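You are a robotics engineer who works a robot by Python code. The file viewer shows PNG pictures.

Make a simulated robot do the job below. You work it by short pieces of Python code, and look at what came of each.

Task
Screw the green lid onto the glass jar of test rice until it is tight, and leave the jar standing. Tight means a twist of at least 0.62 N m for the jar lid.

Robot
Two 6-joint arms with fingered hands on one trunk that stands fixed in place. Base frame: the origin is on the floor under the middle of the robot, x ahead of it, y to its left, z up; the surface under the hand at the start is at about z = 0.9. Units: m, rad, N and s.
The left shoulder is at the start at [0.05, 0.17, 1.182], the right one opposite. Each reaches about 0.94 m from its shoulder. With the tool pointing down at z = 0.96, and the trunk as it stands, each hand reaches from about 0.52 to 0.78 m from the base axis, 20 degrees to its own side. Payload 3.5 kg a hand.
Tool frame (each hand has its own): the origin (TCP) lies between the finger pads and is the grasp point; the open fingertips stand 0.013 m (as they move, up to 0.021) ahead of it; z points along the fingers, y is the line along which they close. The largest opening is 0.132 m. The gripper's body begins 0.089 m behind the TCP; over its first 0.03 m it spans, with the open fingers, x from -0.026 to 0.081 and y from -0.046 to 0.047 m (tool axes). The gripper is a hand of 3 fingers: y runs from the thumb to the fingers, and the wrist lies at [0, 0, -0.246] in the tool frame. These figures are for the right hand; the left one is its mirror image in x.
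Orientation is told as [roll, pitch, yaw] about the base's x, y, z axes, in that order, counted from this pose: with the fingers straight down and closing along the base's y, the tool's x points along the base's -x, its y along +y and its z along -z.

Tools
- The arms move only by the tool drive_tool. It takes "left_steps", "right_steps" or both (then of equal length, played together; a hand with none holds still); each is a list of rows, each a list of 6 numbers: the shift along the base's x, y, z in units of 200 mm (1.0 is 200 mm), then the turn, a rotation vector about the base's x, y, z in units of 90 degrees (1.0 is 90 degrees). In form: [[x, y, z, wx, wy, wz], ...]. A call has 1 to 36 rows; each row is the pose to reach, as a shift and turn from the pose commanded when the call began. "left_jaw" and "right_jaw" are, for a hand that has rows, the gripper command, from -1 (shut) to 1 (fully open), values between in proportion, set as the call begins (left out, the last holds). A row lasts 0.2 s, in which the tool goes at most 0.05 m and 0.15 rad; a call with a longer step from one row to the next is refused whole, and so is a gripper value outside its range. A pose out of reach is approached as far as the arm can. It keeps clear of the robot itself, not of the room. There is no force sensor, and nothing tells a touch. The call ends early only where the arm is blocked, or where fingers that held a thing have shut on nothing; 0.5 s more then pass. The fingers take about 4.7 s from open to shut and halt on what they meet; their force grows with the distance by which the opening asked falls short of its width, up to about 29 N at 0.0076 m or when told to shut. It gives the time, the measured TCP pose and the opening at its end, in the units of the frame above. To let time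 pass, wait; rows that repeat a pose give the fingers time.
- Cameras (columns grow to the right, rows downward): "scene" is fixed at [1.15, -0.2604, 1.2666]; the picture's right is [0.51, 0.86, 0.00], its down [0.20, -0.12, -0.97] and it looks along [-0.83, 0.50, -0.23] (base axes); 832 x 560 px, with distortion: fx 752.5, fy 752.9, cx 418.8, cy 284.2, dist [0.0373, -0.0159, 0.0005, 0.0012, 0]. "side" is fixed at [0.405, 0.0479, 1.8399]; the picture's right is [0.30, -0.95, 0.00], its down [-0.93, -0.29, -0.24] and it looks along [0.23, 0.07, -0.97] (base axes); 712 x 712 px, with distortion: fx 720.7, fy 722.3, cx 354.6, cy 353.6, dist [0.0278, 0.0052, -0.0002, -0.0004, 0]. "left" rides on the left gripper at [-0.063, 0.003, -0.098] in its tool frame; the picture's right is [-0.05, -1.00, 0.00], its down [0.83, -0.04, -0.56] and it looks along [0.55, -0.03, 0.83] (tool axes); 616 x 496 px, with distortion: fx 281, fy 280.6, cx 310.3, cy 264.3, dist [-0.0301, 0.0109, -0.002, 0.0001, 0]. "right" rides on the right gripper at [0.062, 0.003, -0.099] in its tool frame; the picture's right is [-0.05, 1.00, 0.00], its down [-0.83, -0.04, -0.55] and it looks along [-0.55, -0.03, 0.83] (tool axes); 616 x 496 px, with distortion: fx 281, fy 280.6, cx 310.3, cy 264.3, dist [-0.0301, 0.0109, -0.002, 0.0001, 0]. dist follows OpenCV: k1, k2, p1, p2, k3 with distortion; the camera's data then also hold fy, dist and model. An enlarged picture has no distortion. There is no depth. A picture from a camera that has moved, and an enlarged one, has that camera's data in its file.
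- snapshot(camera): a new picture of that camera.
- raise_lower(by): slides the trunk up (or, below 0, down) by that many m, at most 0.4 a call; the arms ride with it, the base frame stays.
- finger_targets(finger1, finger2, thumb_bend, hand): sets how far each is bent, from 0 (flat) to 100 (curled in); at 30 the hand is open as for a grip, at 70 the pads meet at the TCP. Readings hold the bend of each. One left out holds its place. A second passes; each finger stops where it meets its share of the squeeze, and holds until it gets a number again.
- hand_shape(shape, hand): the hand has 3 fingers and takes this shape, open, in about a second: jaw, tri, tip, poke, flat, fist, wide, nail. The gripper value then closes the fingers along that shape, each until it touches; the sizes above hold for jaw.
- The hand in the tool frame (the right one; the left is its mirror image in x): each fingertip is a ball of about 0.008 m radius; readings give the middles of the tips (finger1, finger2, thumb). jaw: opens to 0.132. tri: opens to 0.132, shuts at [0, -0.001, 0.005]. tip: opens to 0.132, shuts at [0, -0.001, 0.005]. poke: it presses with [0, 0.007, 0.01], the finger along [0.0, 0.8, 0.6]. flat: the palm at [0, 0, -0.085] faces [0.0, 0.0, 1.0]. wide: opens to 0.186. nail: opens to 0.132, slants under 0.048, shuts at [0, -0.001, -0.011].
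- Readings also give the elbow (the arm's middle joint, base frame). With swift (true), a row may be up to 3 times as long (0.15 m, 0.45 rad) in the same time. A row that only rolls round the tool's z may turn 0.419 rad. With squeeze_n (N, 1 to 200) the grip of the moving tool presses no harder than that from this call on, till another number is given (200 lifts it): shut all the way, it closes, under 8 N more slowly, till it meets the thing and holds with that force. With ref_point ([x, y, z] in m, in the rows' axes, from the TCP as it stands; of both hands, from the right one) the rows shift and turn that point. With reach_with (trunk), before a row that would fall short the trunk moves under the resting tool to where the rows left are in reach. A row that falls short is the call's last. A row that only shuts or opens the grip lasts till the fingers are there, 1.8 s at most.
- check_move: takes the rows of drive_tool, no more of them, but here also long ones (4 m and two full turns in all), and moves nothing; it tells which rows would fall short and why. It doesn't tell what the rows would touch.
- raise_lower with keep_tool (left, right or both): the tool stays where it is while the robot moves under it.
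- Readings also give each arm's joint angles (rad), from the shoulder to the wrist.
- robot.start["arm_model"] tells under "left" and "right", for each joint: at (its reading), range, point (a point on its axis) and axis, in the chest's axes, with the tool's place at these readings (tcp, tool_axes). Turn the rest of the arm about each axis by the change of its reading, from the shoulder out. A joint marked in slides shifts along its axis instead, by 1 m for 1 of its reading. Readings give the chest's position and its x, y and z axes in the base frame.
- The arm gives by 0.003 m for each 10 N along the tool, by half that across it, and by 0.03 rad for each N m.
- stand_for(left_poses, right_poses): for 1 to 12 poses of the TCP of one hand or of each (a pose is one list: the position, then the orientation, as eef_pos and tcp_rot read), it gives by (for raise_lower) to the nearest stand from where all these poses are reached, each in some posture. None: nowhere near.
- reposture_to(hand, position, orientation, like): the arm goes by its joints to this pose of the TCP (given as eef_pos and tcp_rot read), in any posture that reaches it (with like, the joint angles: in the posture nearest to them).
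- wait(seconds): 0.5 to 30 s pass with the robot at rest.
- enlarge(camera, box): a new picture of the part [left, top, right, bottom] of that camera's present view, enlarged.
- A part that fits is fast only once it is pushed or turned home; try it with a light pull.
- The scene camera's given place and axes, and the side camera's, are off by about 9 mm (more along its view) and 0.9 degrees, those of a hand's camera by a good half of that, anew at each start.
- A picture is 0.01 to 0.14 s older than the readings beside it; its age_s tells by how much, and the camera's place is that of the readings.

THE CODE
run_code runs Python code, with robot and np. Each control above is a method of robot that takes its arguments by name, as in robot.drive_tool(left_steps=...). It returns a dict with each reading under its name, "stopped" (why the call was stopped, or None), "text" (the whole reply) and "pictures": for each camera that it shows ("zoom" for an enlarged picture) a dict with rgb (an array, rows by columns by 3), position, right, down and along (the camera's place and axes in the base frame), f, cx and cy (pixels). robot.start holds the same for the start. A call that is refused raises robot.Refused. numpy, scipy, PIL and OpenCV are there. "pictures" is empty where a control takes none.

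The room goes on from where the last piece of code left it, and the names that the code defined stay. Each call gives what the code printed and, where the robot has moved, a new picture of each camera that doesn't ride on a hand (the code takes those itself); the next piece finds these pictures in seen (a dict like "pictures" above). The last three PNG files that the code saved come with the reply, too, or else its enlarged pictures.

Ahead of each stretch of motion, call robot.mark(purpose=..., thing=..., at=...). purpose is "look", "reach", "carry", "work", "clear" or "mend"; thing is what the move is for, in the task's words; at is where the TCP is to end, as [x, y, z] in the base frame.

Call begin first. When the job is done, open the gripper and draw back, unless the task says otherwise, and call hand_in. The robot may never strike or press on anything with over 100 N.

Request:
begin()

```text
The code runs in /workdir/runs/start0.
clock: 0.0
left_eef_pos: [0.5461, 0.3877, 1.1348]
left_tcp_rot: [0.0, 0.001, 0.001]
left_grip_width: 0.1322
left_shape: jaw
left_bend: [30.0, 30.0, 30.0]
left_fingertips: [[-0.0118, 0.0741, 0.0046], [0.0125, 0.0742, 0.0047], [0.0003, -0.0749, 0.0036]]
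left_joint angles: [0.414, 1.925, 0.0, 0.157, 0.0, -1.925, 1.157]
left_elbow: [0.4602, 0.3533, 1.3496]
right_eef_pos: [0.6512, -0.1274, 1.2179]
right_tcp_rot: [0.001, -0.003, -0.002]
right_grip_width: 0.132
right_shape: jaw
right_bend: [30.0, 30.0, 30.0]
right_fingertips: [[0.0113, 0.074, 0.0051], [-0.0121, 0.0744, 0.0049], [-0.0003, -0.0743, 0.0041]]
right_joint angles: [-0.07, 2.011, 0.0, 0.244, 0.0, -2.011, -1.499]
right_elbow: [0.5616, -0.1326, 1.4213]
trunk travel left (down, up): [-0.667, 0.043]
chest position: [-0.0004, 0.0006, 1.1825]
chest axes: [[1.0, -0.0002, -0.0002], [0.0002, 1.0, -0.0003], [0.0002, 0.0003, 1.0]]
at 0 s; pictures: scene, side
```

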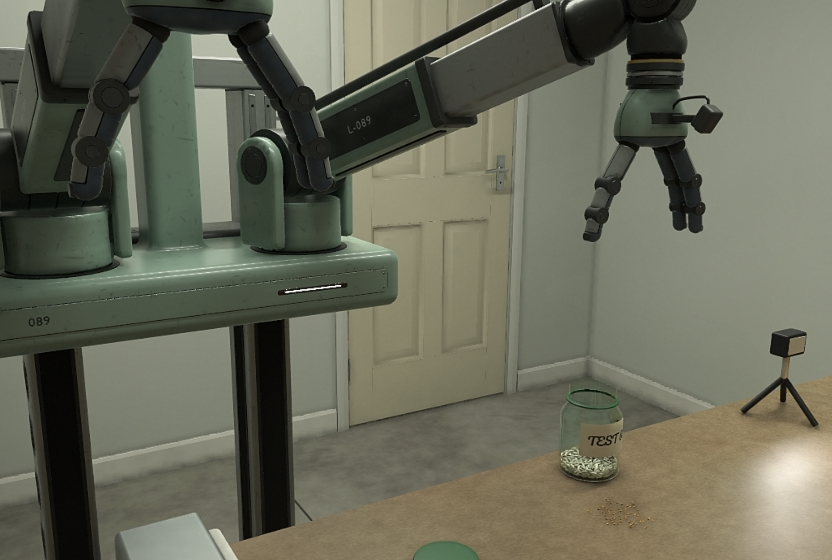

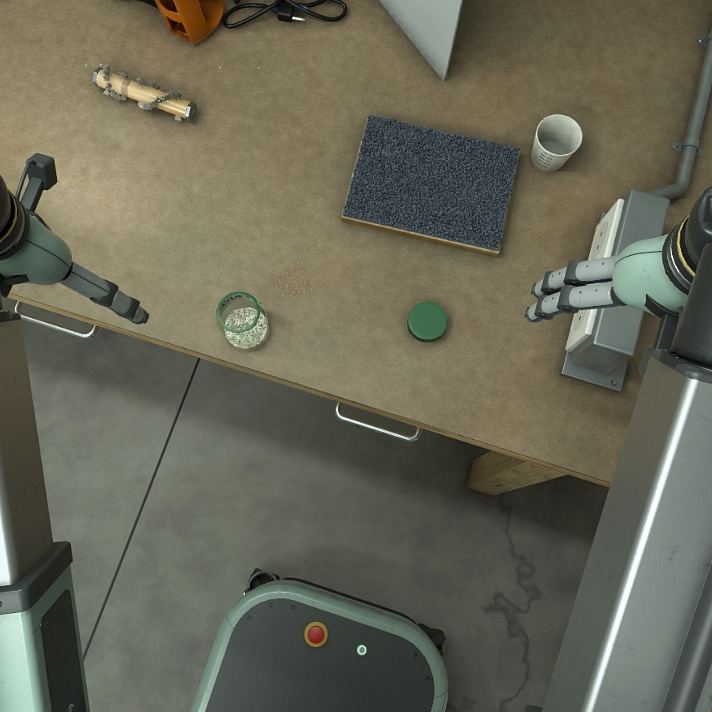

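```python
from PIL import Image
import json
print(robot.start.keys())
print(json.dumps(robot.start["arm_model"],default=lambda o:o.tolist()))
for k,p in robot.start['pictures'].items():
    print(k,{a:(b if a!='rgb' else b.shape) for a,b in p.items()})
Z={}
def zoom(name,cam,box):
    r=robot.enlarge(camera=cam,box=box)
    p=r['pictures']['zoom']; Z[name]=p
    Image.fromarray(p['rgb']).save(name+'.png')
    print(name,{a:(b if a!='rgb' else b.shape) for a,b in p.items()})
    return p
zoom('jar_scene','scene',[530,370,660,500])
zoom('jar_side','side',[185,265,305,385])
zoom('lid_side','side',[368,262,488,382])
```

```text
dict_keys(['stopped', 'text', 'clock', 'left_eef_pos', 'left_tcp_rot', 'left_grip_width', 'left_shape', 'left_bend', 'left_fingertips', 'left_joint angles', 'left_elbow', 'right_eef_pos', 'right_tcp_rot', 'right_grip_width', 'right_shape', 'right_bend', 'right_fingertips', 'right_joint angles', 'right_elbow', 'trunk travel left (down, up)', 'chest position', 'chest axes', 'pictures', 'arm_model'])
{"left": {"at": [0.41382, 1.9251, 0.00017, 0.15743, 0.0, -1.9251, 1.1568], "range": [[-1.8675, 1.8675], [0.66323, 2.40855], [0.0, 0.0], [0.0, 0.27925], [-2.86234, 2.86234], [-2.00713, 2.00713], [-3.00197, 3.00197]], "point": [[0.0498, 0.1697, -0.1292], [0.0497, 0.1696, 0.0008], [0.3073, 0.2827, 0.1049], [0.4597, 0.3496, 0.1666], [0.4597, 0.3496, 0.1666], [0.5456, 0.3873, 0.2013], [0.5456, 0.3874, 0.1363]], "axis": [[-0.0002, -0.0003, 1.0], [0.4021, -0.9156, -0.0002], [0.0, 0.0, 0.0], [0.8587, 0.377, 0.3472], [-0.8587, -0.377, -0.3472], [0.4021, -0.9156, -0.0002], [-0.0002, -0.0003, 1.0]], "slides": [false, false, false, true, false, false, false], "tcp": [0.5456, 0.3874, -0.0451], "tool_axes": [[-1.0, 0.0003, -0.0002], [0.0003, 1.0, 0.0003], [0.0002, 0.0003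, -1.0]]}, "right": {"at": [-0.07069, 2.01132, 0.0, 0.24435, 0.00017, -2.0101, -1.49941], "range": [[-1.8675, 1.8675], [0.66323, 2.40855], [0.0, 0.0], [0.0, 0.27925], [-2.86234, 2.86234], [-2.00713, 2.00713], [-3.00197, 3.00197]], "point": [[0.0498, -0.1703, -0.1293], [0.0497, -0.1704, 0.0007], [0.3204, -0.1512, 0.1286], [0.5588, -0.1344, 0.2414], [0.5588, -0.1344, 0.2414], [0.649, -0.128, 0.2841], [0.6491, -0.128, 0.2191]], "axis": [[0.0002, 0.0003, -1.0], [0.0706, -0.9975, -0.0003], [0.0, 0.0, 0.0], [0.9022, 0.0637, 0.4266], [0.9022, 0.0637, 0.4266], [0.0707, -0.9975, -0.0005], [0.0015, 0.0006, -1.0]], "slides": [false, false, false, true, false, false, false], "tcp": [0.6494, -0.1279, 0.0377], "tool_axes": [[-1.0, 0.0007, -0.0015], [0.0007, 1.0, 0.0006], [0.0015, 0.0006, -1.0]]}}
scene {'position': array([ 1.15  , -0.2604,  1.2666]), 'right': array([0.514 , 0.8578, 0.    ]), 'down': array([ 0.2009, -0.1204, -0.9722]), 'along': array([-0.8339,  0.4997, -0.2342]), 'f': 752.5, 'cx': 418.8, 'cy': 284.2, 'fy': 752.9, 'dist': array([ 0.0373, -0.0159,  0.0005,  0.0012,  0.    ]), 'model': 'radial', 'age_s': 0.065, 'rgb': (560, 832, 3)}
right {'position': array([ 0.5872, -0.124 ,  1.3188]), 'right': array([5.260e-02, 9.986e-01, 3.000e-04]), 'down': array([ 0.8294, -0.0439,  0.5569]), 'along': array([ 0.5561, -0.029 , -0.8306]), 'f': 281.0, 'cx': 310.3, 'cy': 264.3, 'fy': 280.6, 'dist': array([-0.0301,  0.0109, -0.002 ,  0.0001,  0.    ]), 'model': 'radial', 'age_s': 0.027, 'rgb': (496, 616, 3)}
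left {'position': array([0.609 , 0.3911, 1.2343]), 'right': array([ 5.200e-02, -9.987e-01, -2.000e-04]), 'down': array([-0.8305, -0.0434,  0.5553]), 'along': array([-0.5545, -0.0286, -0.8317]), 'f': 281.0, 'cx': 310.3, 'cy': 264.3, 'fy': 280.6, 'dist': array([-0.0301,  0.0109, -0.002 ,  0.0001,  0.    ]), 'model': 'radial', 'age_s': 0.032, 'rgb': (496, 616, 3)}
side {'position': array([0.405 , 0.0479, 1.8399]), 'right': array([ 0.2994, -0.9541,  0.    ]), 'down': array([-0.9253, -0.2903, -0.2438]), 'along': array([ 0.2326,  0.073 , -0.9698]), 'f': 720.7, 'cx': 354.6, 'cy': 353.6, 'fy': 722.3, 'dist': array([ 0.0278,  0.0052, -0.0002, -0.0004,  0.    ]), 'model': 'radial', 'age_s': 0.076, 'rgb': (712, 712, 3)}
jar_scene {'position': array([ 1.15  , -0.2604,  1.2666]), 'right': array([0.514 , 0.8578, 0.    ]), 'down': array([ 0.2009, -0.1204, -0.9722]), 'along': array([-0.8339,  0.4997, -0.2342]), 'f': 3275.4, 'cx': -347.0, 'cy': -371.4, 'age_s': 0.065, 'rgb': (563, 832, 3)}
jar_side {'position': array([0.405 , 0.0479, 1.8399]), 'right': array([ 0.2994, -0.9541,  0.    ]), 'down': array([-0.9253, -0.2903, -0.2438]), 'along': array([ 0.2326,  0.073 , -0.9698]), 'f': 4286.0, 'cx': 1006.6, 'cy': 525.4, 'age_s': 0.076, 'rgb': (712, 712, 3)}
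lid_side {'position': array([0.405 , 0.0479, 1.8399]), 'right': array([ 0.2994, -0.9541,  0.    ]), 'down': array([-0.9253, -0.2903, -0.2438]), 'along': array([ 0.2326,  0.073 , -0.9698]), 'f': 4280.2, 'cx': -79.7, 'cy': 543.0, 'age_s': 0.076, 'rgb': (712, 712, 3)}
at 0 s; pictures: jar_scene.png, jar_side.png, lid_side.png
```

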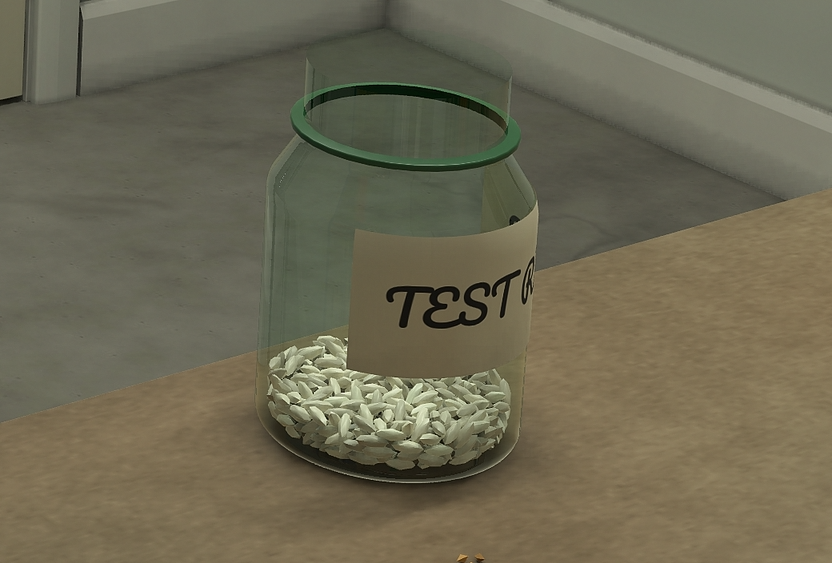

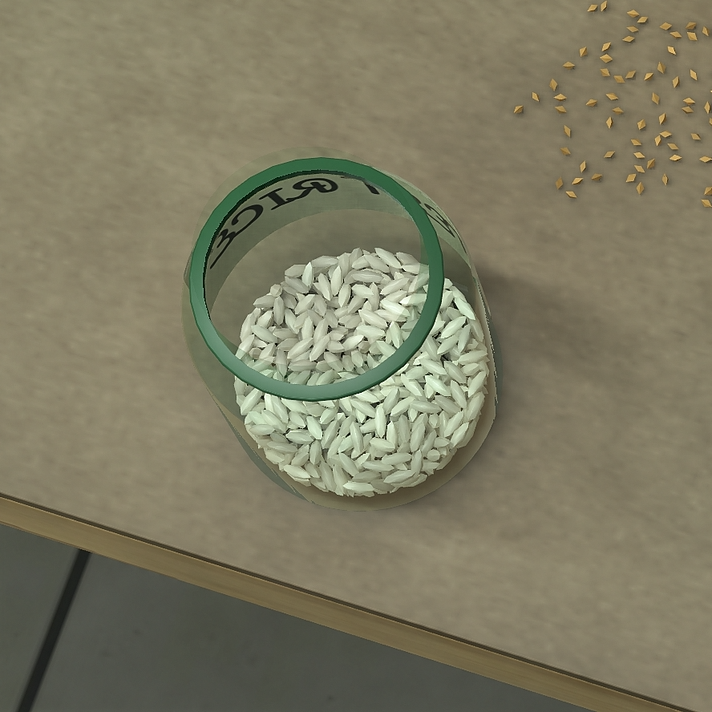

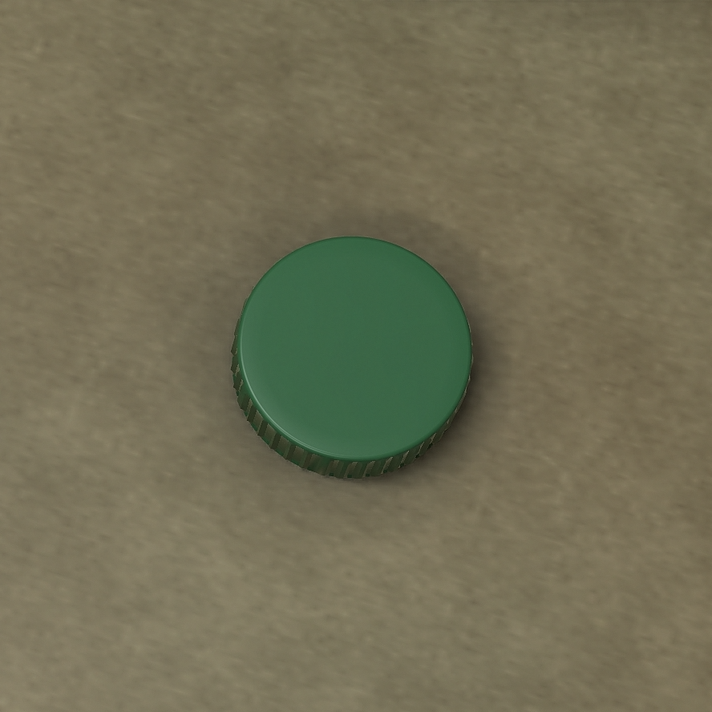

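```python
S={}
for c in ['left','right']:
    p=robot.snapshot(camera=c)['pictures'][c]; S[c]=p
    Image.fromarray(p['rgb']).resize((1232,992)).save(c+'0.png')
zoom('lid_scene','scene',[390,500,510,560])
```

```text
lid_scene {'position': array([ 1.15  , -0.2604,  1.2666]), 'right': array([0.514 , 0.8578, 0.    ]), 'down': array([ 0.2009, -0.1204, -0.9722]), 'along': array([-0.8339,  0.4997, -0.2342]), 'f': 5238.2, 'cx': 200.5, 'cy': -1419.7, 'age_s': 0.065, 'rgb': (563, 832, 3)}
at 0 s; pictures: left0.png, right0.png, lid_scene.png
```

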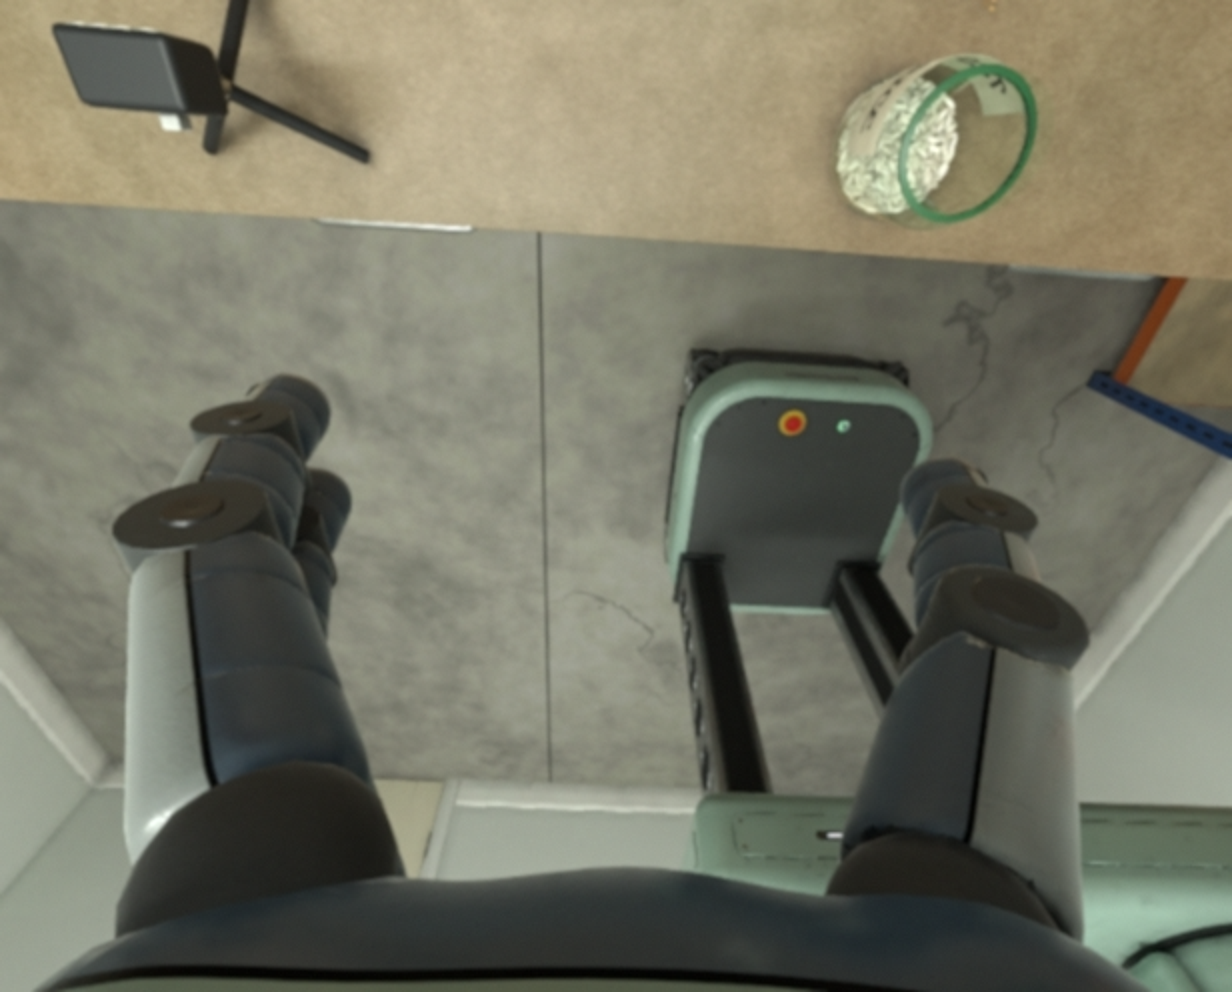

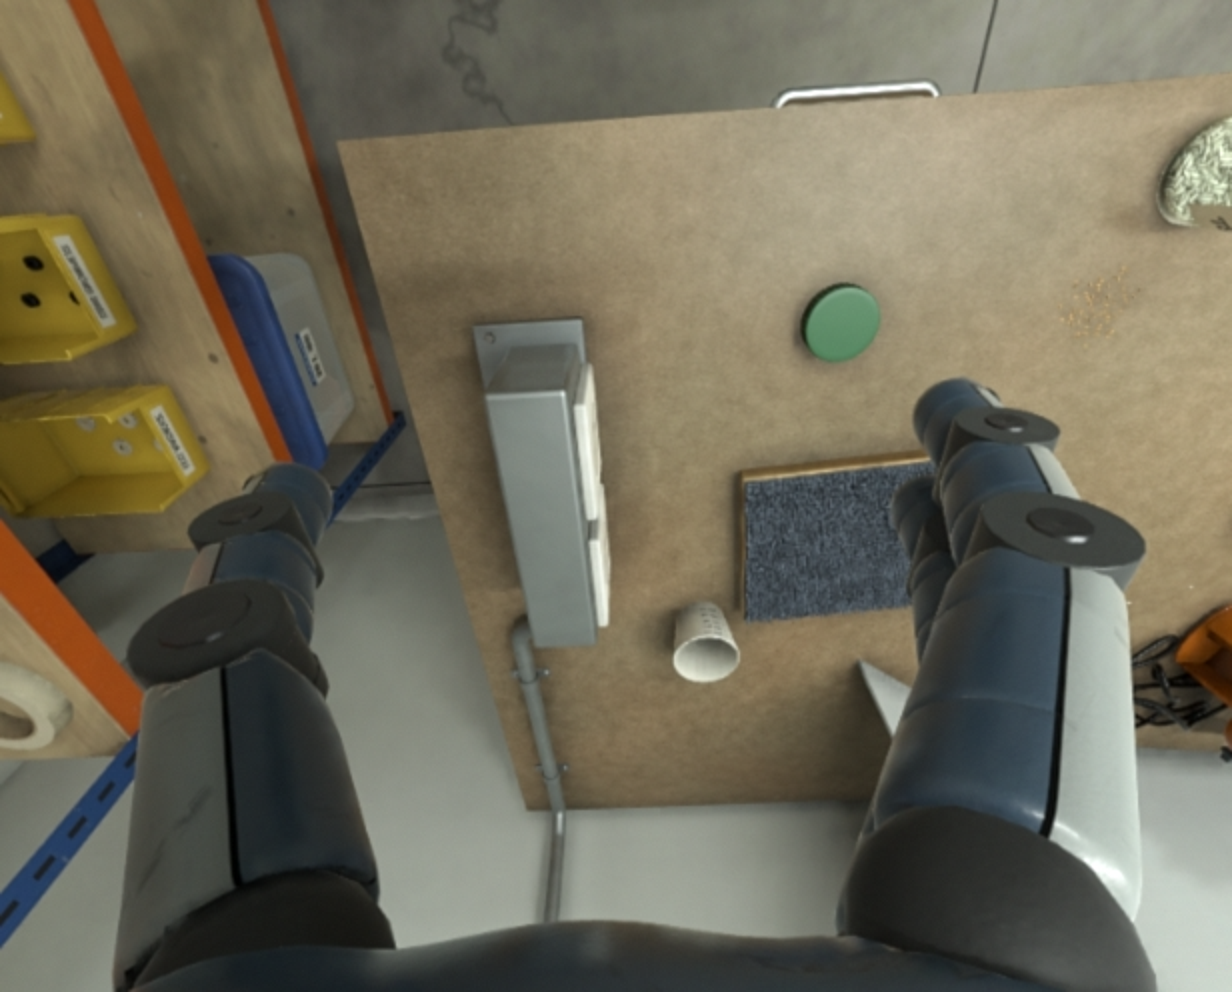

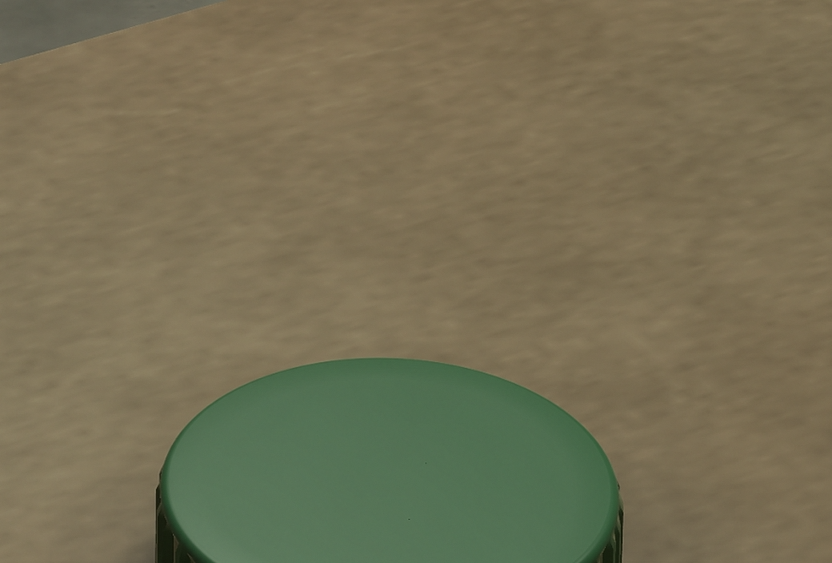

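```python
import cv2
from scipy.spatial.transform import Rotation as Rot
from scipy.optimize import least_squares
def K(p): return np.array([[p['f'],0,p['cx']],[0,p.get('fy',p['f']),p['cy']],[0,0,1.]])
def Rm(p):
    M=np.array([p['right'],p['down'],p['along']]); U,_,V=np.linalg.svd(M); return U@V
def ray(p,u,v):
    d=p.get('dist',None)
    n=cv2.undistortPoints(np.array([[[u,v]]],float),K(p),None if d is None else np.array(d,float))[0,0]
    r=Rm(p).T@np.array([n[0],n[1],1.]); return np.array(p['position']),r/np.linalg.norm(r)
def proj(p,X):
    X=np.atleast_2d(np.array(X,float)); c=(X-p['position'])@Rm(p).T
    d=p.get('dist',None)
    return cv2.projectPoints(c,np.zeros(3),np.zeros(3),K(p),None if d is None else np.array(d,float))[0][:,0]
def onz(p,u,v,z):
    o,r=ray(p,u,v); return o+r*(z-o[2])/r[2]
def tri(rays):
    A=np.zeros((3,3));b=np.zeros(3)
    for o,r in rays:
        M=np.eye(3)-np.outer(r,r);A+=M;b+=M@o
    X=np.linalg.solve(A,b)
    return X,[np.round(np.linalg.norm(np.cross(X-o,r)),4) for o,r in rays]
np.set_printoptions(precision=4,suppress=True,linewidth=150)
rs=[ray(Z['jar_scene'],405.5,126),ray(Z['jar_side'],316.5,279),ray(S['left'],968/2,143/2)]
print('ring',tri(rs),tri(rs[:2]),tri(rs[1:]),tri([rs[0],rs[2]]))
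rl=[ray(Z['lid_scene'],389,480),ray(Z['lid_side'],355.5,348),ray(S['right'],842/2,323/2)]
print('lid',tri(rl),tri(rl[:2]),tri(rl[1:]),tri([rl[0],rl[2]]))
zoom('jar_left','left',[400,15,540,127])
zoom('lid_right','right',[380,128,462,194])
```

```text
ring (array([0.6208, 0.2632, 0.9752]), [np.float64(0.0032), np.float64(0.0048), np.float64(0.0045)]) (array([0.6197, 0.2673, 0.9711]), [np.float64(0.002), np.float64(0.002)]) (array([0.6187, 0.2647, 0.9869]), [np.float64(0.0017), np.float64(0.0017)]) (array([0.6225, 0.2591, 0.9741]), [np.float64(0.0021), np.float64(0.0021)])
lid (array([0.6985, 0.0341, 0.9079]), [np.float64(0.0025), np.float64(0.0046), np.float64(0.0064)]) (array([0.7001, 0.0362, 0.9108]), [np.float64(0.0014), np.float64(0.0014)]) (array([0.7044, 0.0367, 0.887 ]), [np.float64(0.0038), np.float64(0.0038)]) (array([0.6966, 0.0324, 0.9076]), [np.float64(0.0042), np.float64(0.0042)])
jar_left {'position': array([0.609 , 0.3911, 1.2343]), 'right': array([ 0.052 , -0.9987, -0.0002]), 'down': array([-0.8305, -0.0434,  0.5553]), 'along': array([-0.5545, -0.0286, -0.8317]), 'f': 1207.4, 'cx': -388.2, 'cy': 1091.1, 'age_s': 0.032, 'rgb': (500, 616, 3)}
lid_right {'position': array([ 0.5872, -0.124 ,  1.3188]), 'right': array([0.0526, 0.9986, 0.0003]), 'down': array([ 0.8294, -0.0439,  0.5569]), 'along': array([ 0.5561, -0.029 , -0.8306]), 'f': 2072.4, 'cx': -515.1, 'cy': 1017.9, 'age_s': 0.027, 'rgb': (500, 616, 3)}
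at 0 s; pictures: jar_left.png, lid_right.png
```

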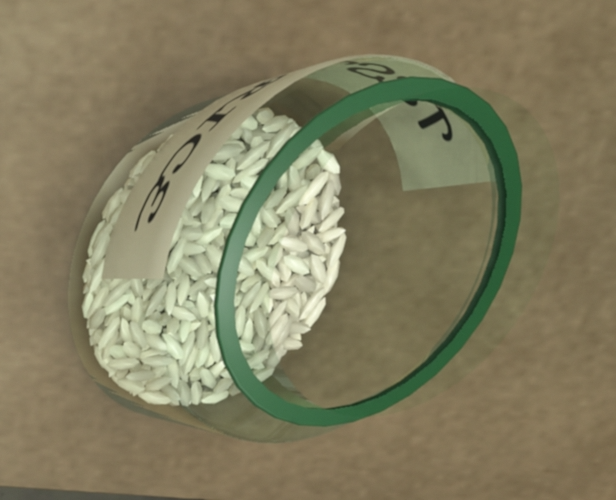

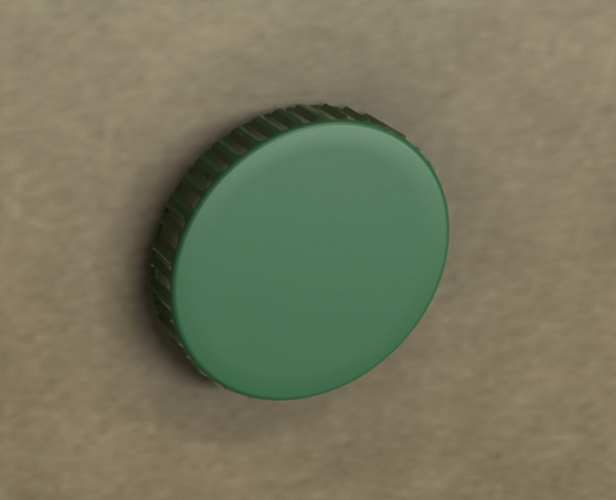

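```python
st=robot.start
R0=np.diag([-1.,1,-1])
def Rtool(rpy): return Rot.from_euler('xyz',rpy).as_matrix()@R0
def tips(r,h): return np.array(r[h+'_eef_pos'])+np.array(r[h+'_fingertips'])@Rtool(r[h+'_tcp_rot']).T
def draw_tips(name,T,p=None):
    p=p or Z[name]; im=p['rgb'].copy()
    for X in T:
        u=proj(p,X)[0]; d=(X-p['position'])@p['along']
        cv2.circle(im,(int(u[0]),int(u[1])),int(0.008*p['f']/d),(255,0,0),1)
        print(name,X,u,0.008*p['f']/d)
    Image.fromarray(im).save(name+'.png')
zoom('rt_scene','scene',[50,20,350,220]); draw_tips('rt_scene',tips(st,'right'))
zoom('lt_scene','scene',[560,130,740,250]); draw_tips('lt_scene',tips(st,'left'))
zoom('rt_side','side',[510,230,630,350]); draw_tips('rt_side',tips(st,'right'))
```

```text
rt_scene {'position': array([ 1.15  , -0.2604,  1.2666]), 'right': array([0.514 , 0.8578, 0.    ]), 'down': array([ 0.2009, -0.1204, -0.9722]), 'along': array([-0.8339,  0.4997, -0.2342]), 'f': 2101.8, 'cx': 1023.6, 'cy': 738.1, 'age_s': 0.065, 'rgb': (563, 832, 3)}
rt_scene [ 0.6401 -0.0534  1.2128] [695.4007 446.4734] 31.064228816199044
rt_scene [ 0.6635 -0.053   1.2131] [732.8583 453.3341] 32.21900906302278
rt_scene [ 0.6514 -0.2017  1.2137] [ 77.5588 481.5906] 36.75039437208121
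lt_scene {'position': array([ 1.15  , -0.2604,  1.2666]), 'right': array([0.514 , 0.8578, 0.    ]), 'down': array([ 0.2009, -0.1204, -0.9722]), 'along': array([-0.8339,  0.4997, -0.2342]), 'f': 3516.8, 'cx': -657.8, 'cy': 720.0, 'age_s': 0.065, 'rgb': (563, 832, 3)}
lt_scene [0.5578 0.4618 1.1302] [592.0569 429.283 ] 31.73095505032049
lt_scene [0.5335 0.4619 1.1301] [515.8768 417.1172] 31.020067901629673
lt_scene [0.5459 0.3128 1.1312] [117.3135 468.6618] 34.230035456712024
rt_side {'position': array([0.405 , 0.0479, 1.8399]), 'right': array([ 0.2994, -0.9541,  0.    ]), 'down': array([-0.9253, -0.2903, -0.2438]), 'along': array([ 0.2326,  0.073 , -0.9698]), 'f': 4291.6, 'cx': -923.0, 'cy': 732.9, 'age_s': 0.076, 'rgb': (712, 712, 3)}
rt_side [ 0.6401 -0.0534  1.2128] [170.5389 502.2141] 52.38406127171613
rt_side [ 0.6635 -0.053   1.2131] [205.2419 362.2749] 51.97122942129461
rt_side [ 0.6514 -0.2017  1.2137] [1147.9662  714.0492] 53.11824460407592
at 0 s; pictures: rt_scene.png, lt_scene.png, rt_side.png
```

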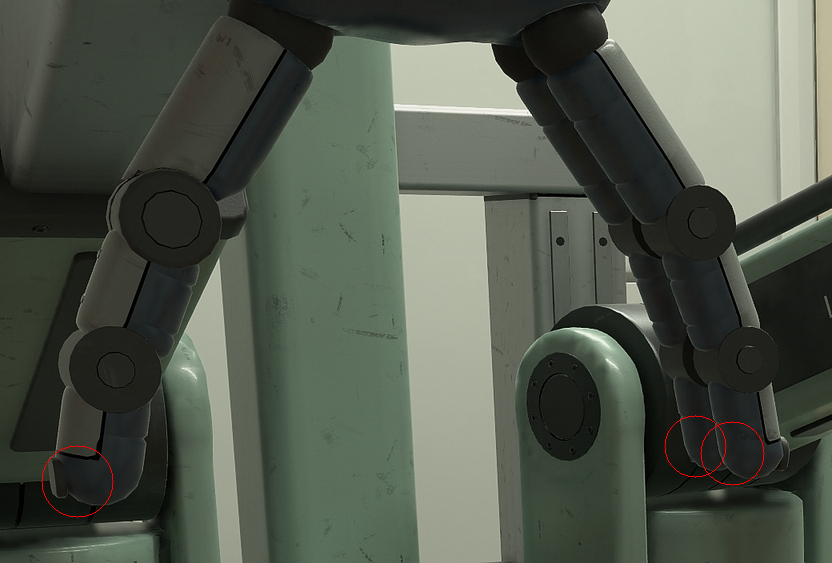

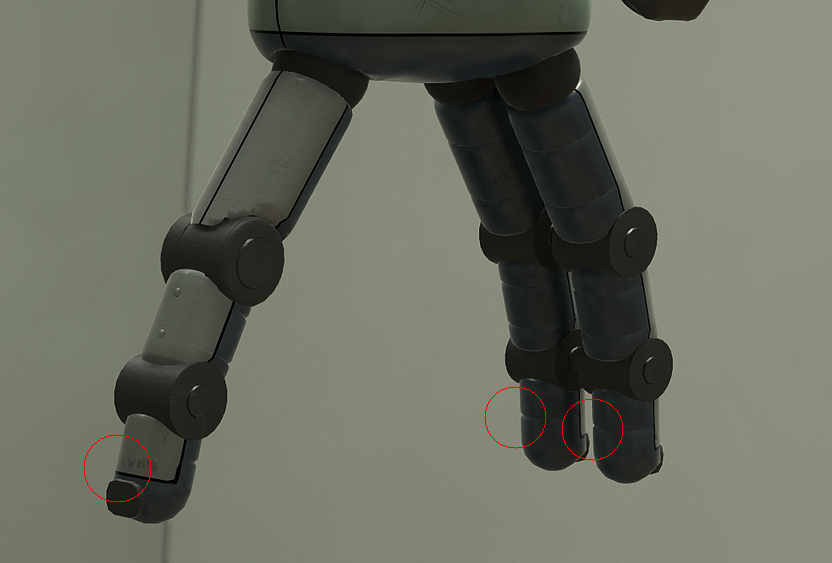

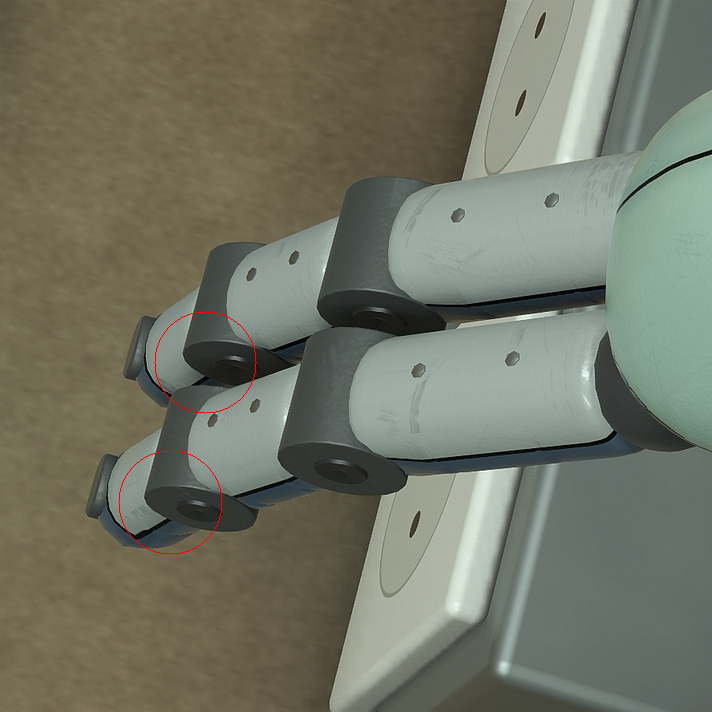

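```python
zoom('lt_side','side',[90,265,170,345]); draw_tips('lt_side',tips(st,'left'))
zoom('lt_left','left',[80,130,540,330]); draw_tips('lt_left',tips(st,'left'))
zoom('rt_right','right',[80,130,540,330]); draw_tips('rt_right',tips(st,'right'))
for n in ['lt_left','rt_right']:
    Image.open(n+'.png').resize((1232,1000),Image.LANCZOS).save(n+'.png')
```

```text
lt_side {'position': array([0.405 , 0.0479, 1.8399]), 'right': array([ 0.2994, -0.9541,  0.    ]), 'down': array([-0.9253, -0.2903, -0.2438]), 'along': array([ 0.2326,  0.073 , -0.9698]), 'f': 6441.8, 'cx': 2356.2, 'cy': 788.0, 'age_s': 0.076, 'rgb': (712, 712, 3)}
lt_side [0.5578 0.4618 1.1302] [-626.6683   31.4546] 68.3443585009846
lt_side [0.5335 0.4619 1.1301] [-712.1142  219.3147] 68.85326845531523
lt_side [0.5459 0.3128 1.1312] [521.7493 487.583 ] 69.69746893929934
lt_left {'position': array([0.609 , 0.3911, 1.2343]), 'right': array([ 0.052 , -0.9987, -0.0002]), 'down': array([-0.8305, -0.0434,  0.5553]), 'along': array([-0.5545, -0.0286, -0.8317]), 'f': 369.8, 'cx': 308.4, 'cy': 295.4, 'age_s': 0.032, 'rgb': (500, 616, 3)}
lt_left [0.5578 0.4618 1.1302] [ 68.5582 235.2456] 26.193043009621395
lt_left [0.5335 0.4619 1.1301] [ 90.3122 300.561 ] 23.390025650710886
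lt_left [0.5459 0.3128 1.1312] [533.7127 291.1279] 24.05354406183101
rt_right {'position': array([ 0.5872, -0.124 ,  1.3188]), 'right': array([0.0526, 0.9986, 0.0003]), 'down': array([ 0.8294, -0.0439,  0.5569]), 'along': array([ 0.5561, -0.029 , -0.8306]), 'f': 369.8, 'cx': 308.4, 'cy': 295.4, 'age_s': 0.027, 'rgb': (500, 616, 3)}
rt_right [ 0.6401 -0.0534  1.2128] [543.2978 236.864 ] 25.645097866007205
rt_right [ 0.6635 -0.053   1.2131] [524.4429 299.1049] 23.08778014709862
rt_right [ 0.6514 -0.2017  1.2137] [ 89.1155 289.8329] 23.627750420896867
at 0 s; pictures: lt_side.png, lt_left.png, rt_right.png
```

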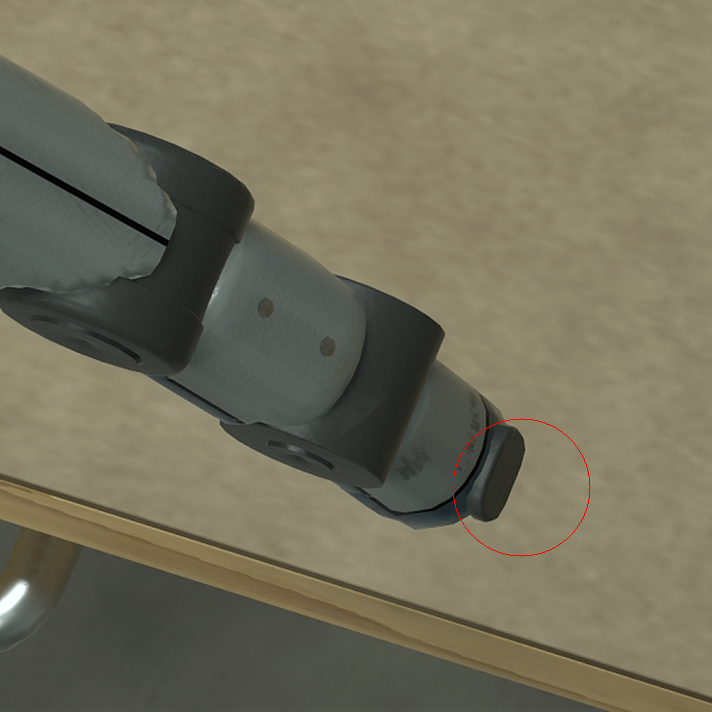

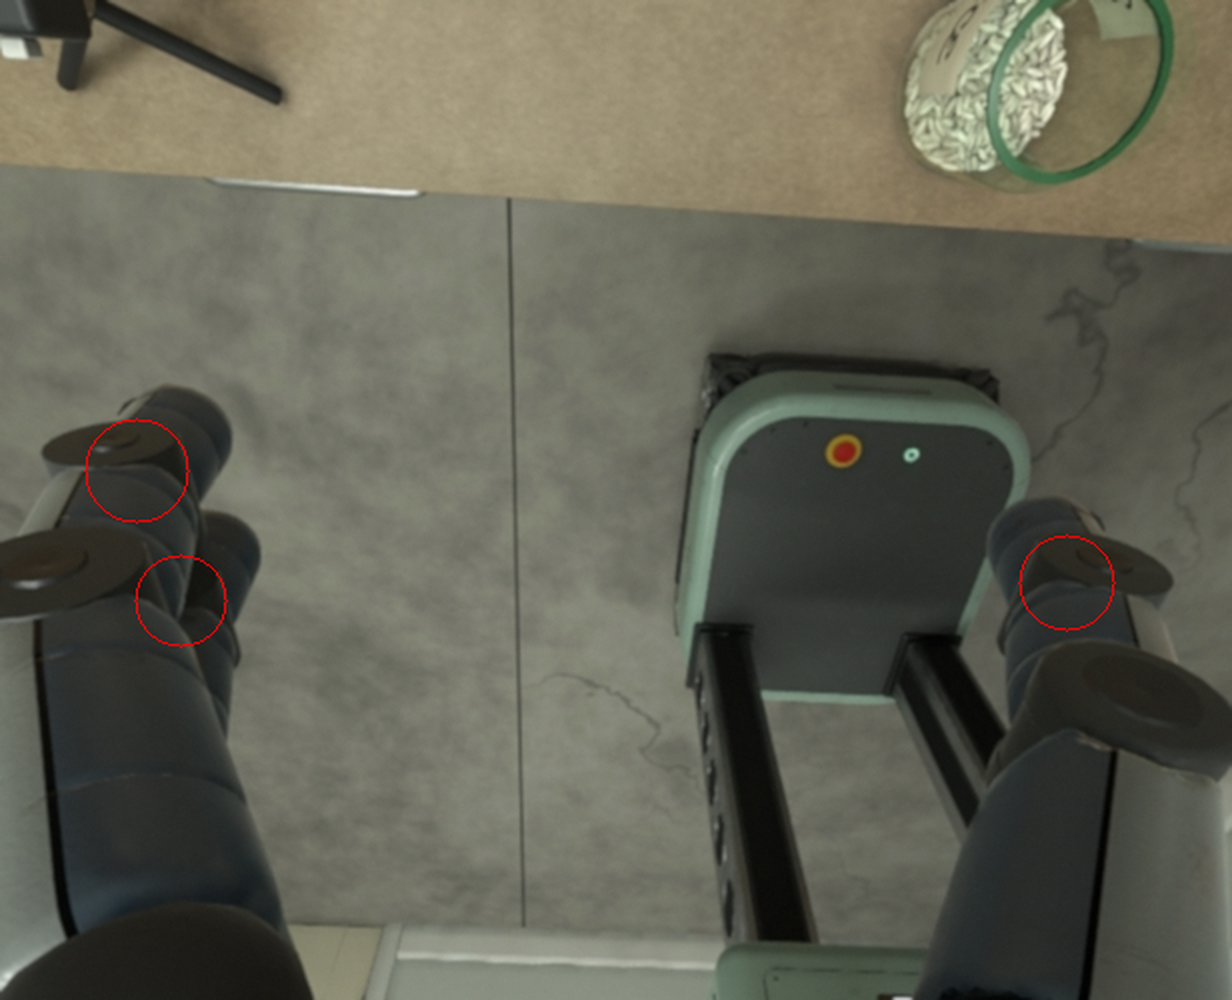

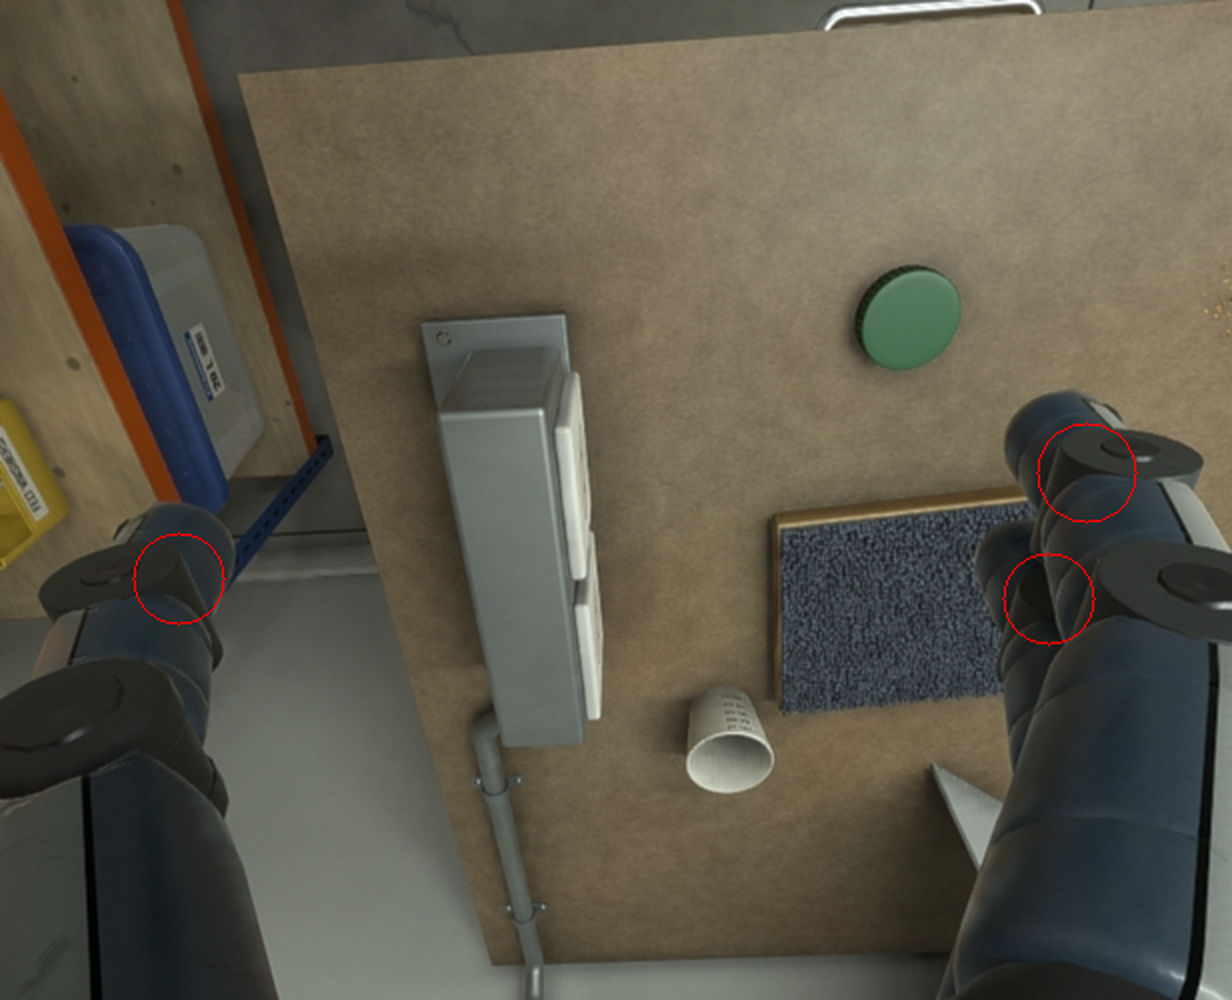

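```python
zoom('cr_side','side',[262,256,318,312])
zoom('cr_scene','scene',[575,480,675,548])
zoom('cr_right','right',[515,122,585,178])
```

```text
cr_side {'position': array([0.405 , 0.0479, 1.8399]), 'right': array([ 0.2994, -0.9541,  0.    ]), 'down': array([-0.9253, -0.2903, -0.2438]), 'along': array([ 0.2326,  0.073 , -0.9698]), 'f': 9168.3, 'cx': 1176.7, 'cy': 1239.0, 'age_s': 0.076, 'rgb': (712, 712, 3)}
cr_scene {'position': array([ 1.15  , -0.2604,  1.2666]), 'right': array([0.514 , 0.8578, 0.    ]), 'down': array([ 0.2009, -0.1204, -0.9722]), 'along': array([-0.8339,  0.4997, -0.2342]), 'f': 6264.7, 'cx': -1287.5, 'cy': -1617.0, 'age_s': 0.065, 'rgb': (563, 832, 3)}
cr_right {'position': array([ 0.5872, -0.124 ,  1.3188]), 'right': array([0.0526, 0.9986, 0.0003]), 'down': array([ 0.8294, -0.0439,  0.5569]), 'along': array([ 0.5561, -0.029 , -0.8306]), 'f': 2393.2, 'cx': -1766.7, 'cy': 1236.5, 'age_s': 0.027, 'rgb': (500, 616, 3)}
at 0 s; pictures: cr_side.png, cr_scene.png, cr_right.png
```

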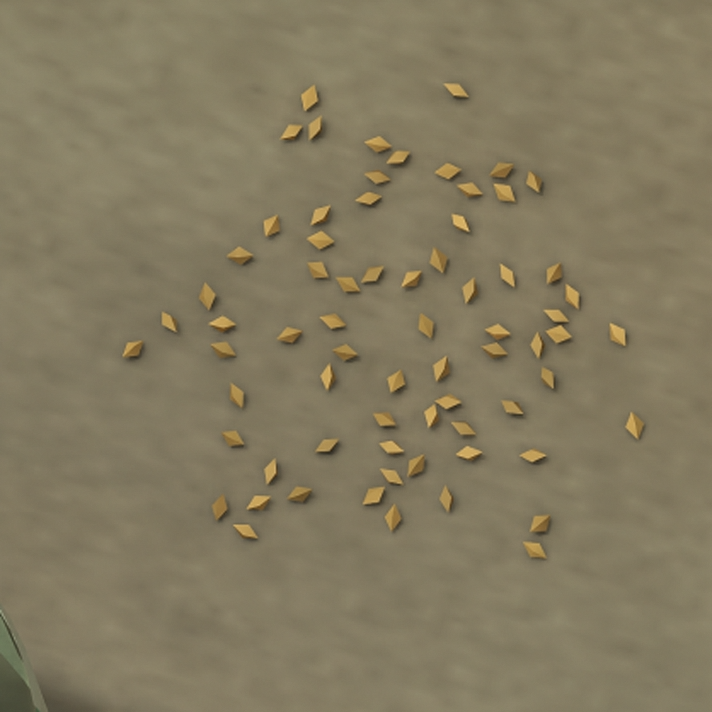

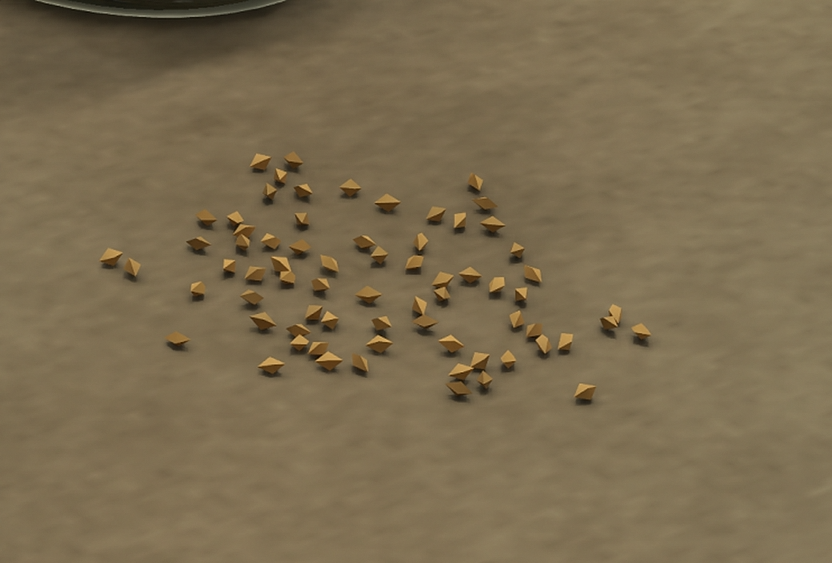

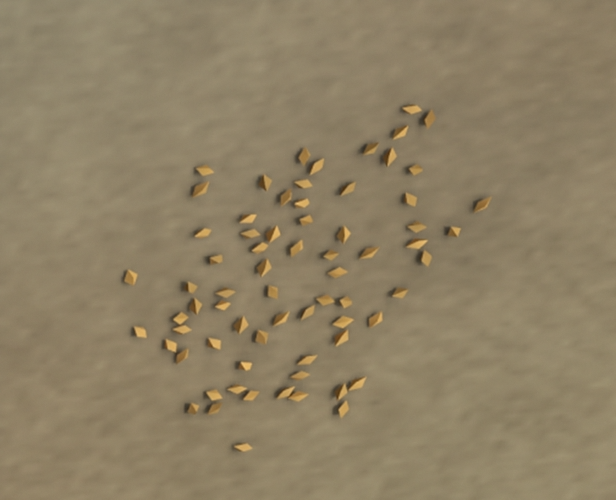

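```python
CAM={}
for n in Z: CAM[n]=n.split('_')[-1]
for c in ['scene','side']: Z['full_'+c]=st['pictures'][c]; CAM['full_'+c]=c
for c in ['left','right']: Z['full_'+c]=S[c]; CAM['full_'+c]=c
def green_contour(name,thr=12):
    im=Z[name]['rgb'].astype(float); g=cv2.GaussianBlur(im[...,1]-im[...,0],(0,0),1.0)
    m=(g>thr).astype(np.uint8)
    cs,_=cv2.findContours(m,cv2.RETR_EXTERNAL,cv2.CHAIN_APPROX_NONE)
    c=max(cs,key=cv2.contourArea)[:,0].astype(float)
    h,w=m.shape
    c=c[(c[:,0]>2)&(c[:,1]>2)&(c[:,0]<w-3)&(c[:,1]<h-3)]
    return c
ims=[]
CON={}
for n,t in [('jar_scene',20),('jar_side',22),('jar_left',18),('lid_scene',14),('lid_side',24),('lid_right',22)]:
    c=green_contour(n,t); CON[n]=c
    im=Z[n]['rgb'].copy()
    for u in c: im[int(u[1]),int(u[0])]=(255,0,0)
    ims.append(cv2.resize(im,(600,500),interpolation=cv2.INTER_AREA))
    print(n,cv2.fitEllipse(c.astype(np.float32)))
Image.fromarray(np.vstack([np.hstack(ims[:3]),np.hstack(ims[3:])])).save('con.png')
zoom('base_side','side',[280,590,400,690]);zoom('base_left','left',[370,185,450,245]); CAM['base_side']='side';CAM['base_left']='left'
```

```text
jar_scene ((405.4383850097656, 124.05315399169922), (81.11923217773438, 230.83541870117188), 95.78740692138672)
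jar_side ((315.9362487792969, 278.847900390625), (241.2383575439453, 255.69798278808594), 70.152587890625)
jar_left ((367.6177062988281, 251.10888671875), (264.27777099609375, 381.5005187988281), 34.167335510253906)
lid_scene ((390.068115234375, 492.9267272949219), (269.5381774902344, 457.29443359375), 92.71626281738281)
lid_side ((353.45013427734375, 348.7507019042969), (223.0781707763672, 234.08749389648438), 104.37104034423828)
lid_right ((309.8233642578125, 259.0662841796875), (246.08584594726562, 306.8768310546875), 43.48100662231445)
base_side {'position': array([0.405 , 0.0479, 1.8399]), 'right': array([ 0.2994, -0.9541,  0.    ]), 'down': array([-0.9253, -0.2903, -0.2438]), 'along': array([ 0.2326,  0.073 , -0.9698]), 'f': 4288.8, 'cx': 442.4, 'cy': -1336.4, 'age_s': 0.076, 'rgb': (712, 712, 3)}
base_left {'position': array([0.609 , 0.3911, 1.2343]), 'right': array([ 0.052 , -0.9987, -0.0002]), 'down': array([-0.8305, -0.0434,  0.5553]), 'along': array([-0.5545, -0.0286, -0.8317]), 'f': 2138.6, 'cx': -454.9, 'cy': 627.3, 'age_s': 0.032, 'rgb': (500, 616, 3)}
at 0 s; pictures: con.png, base_side.png, base_left.png
```

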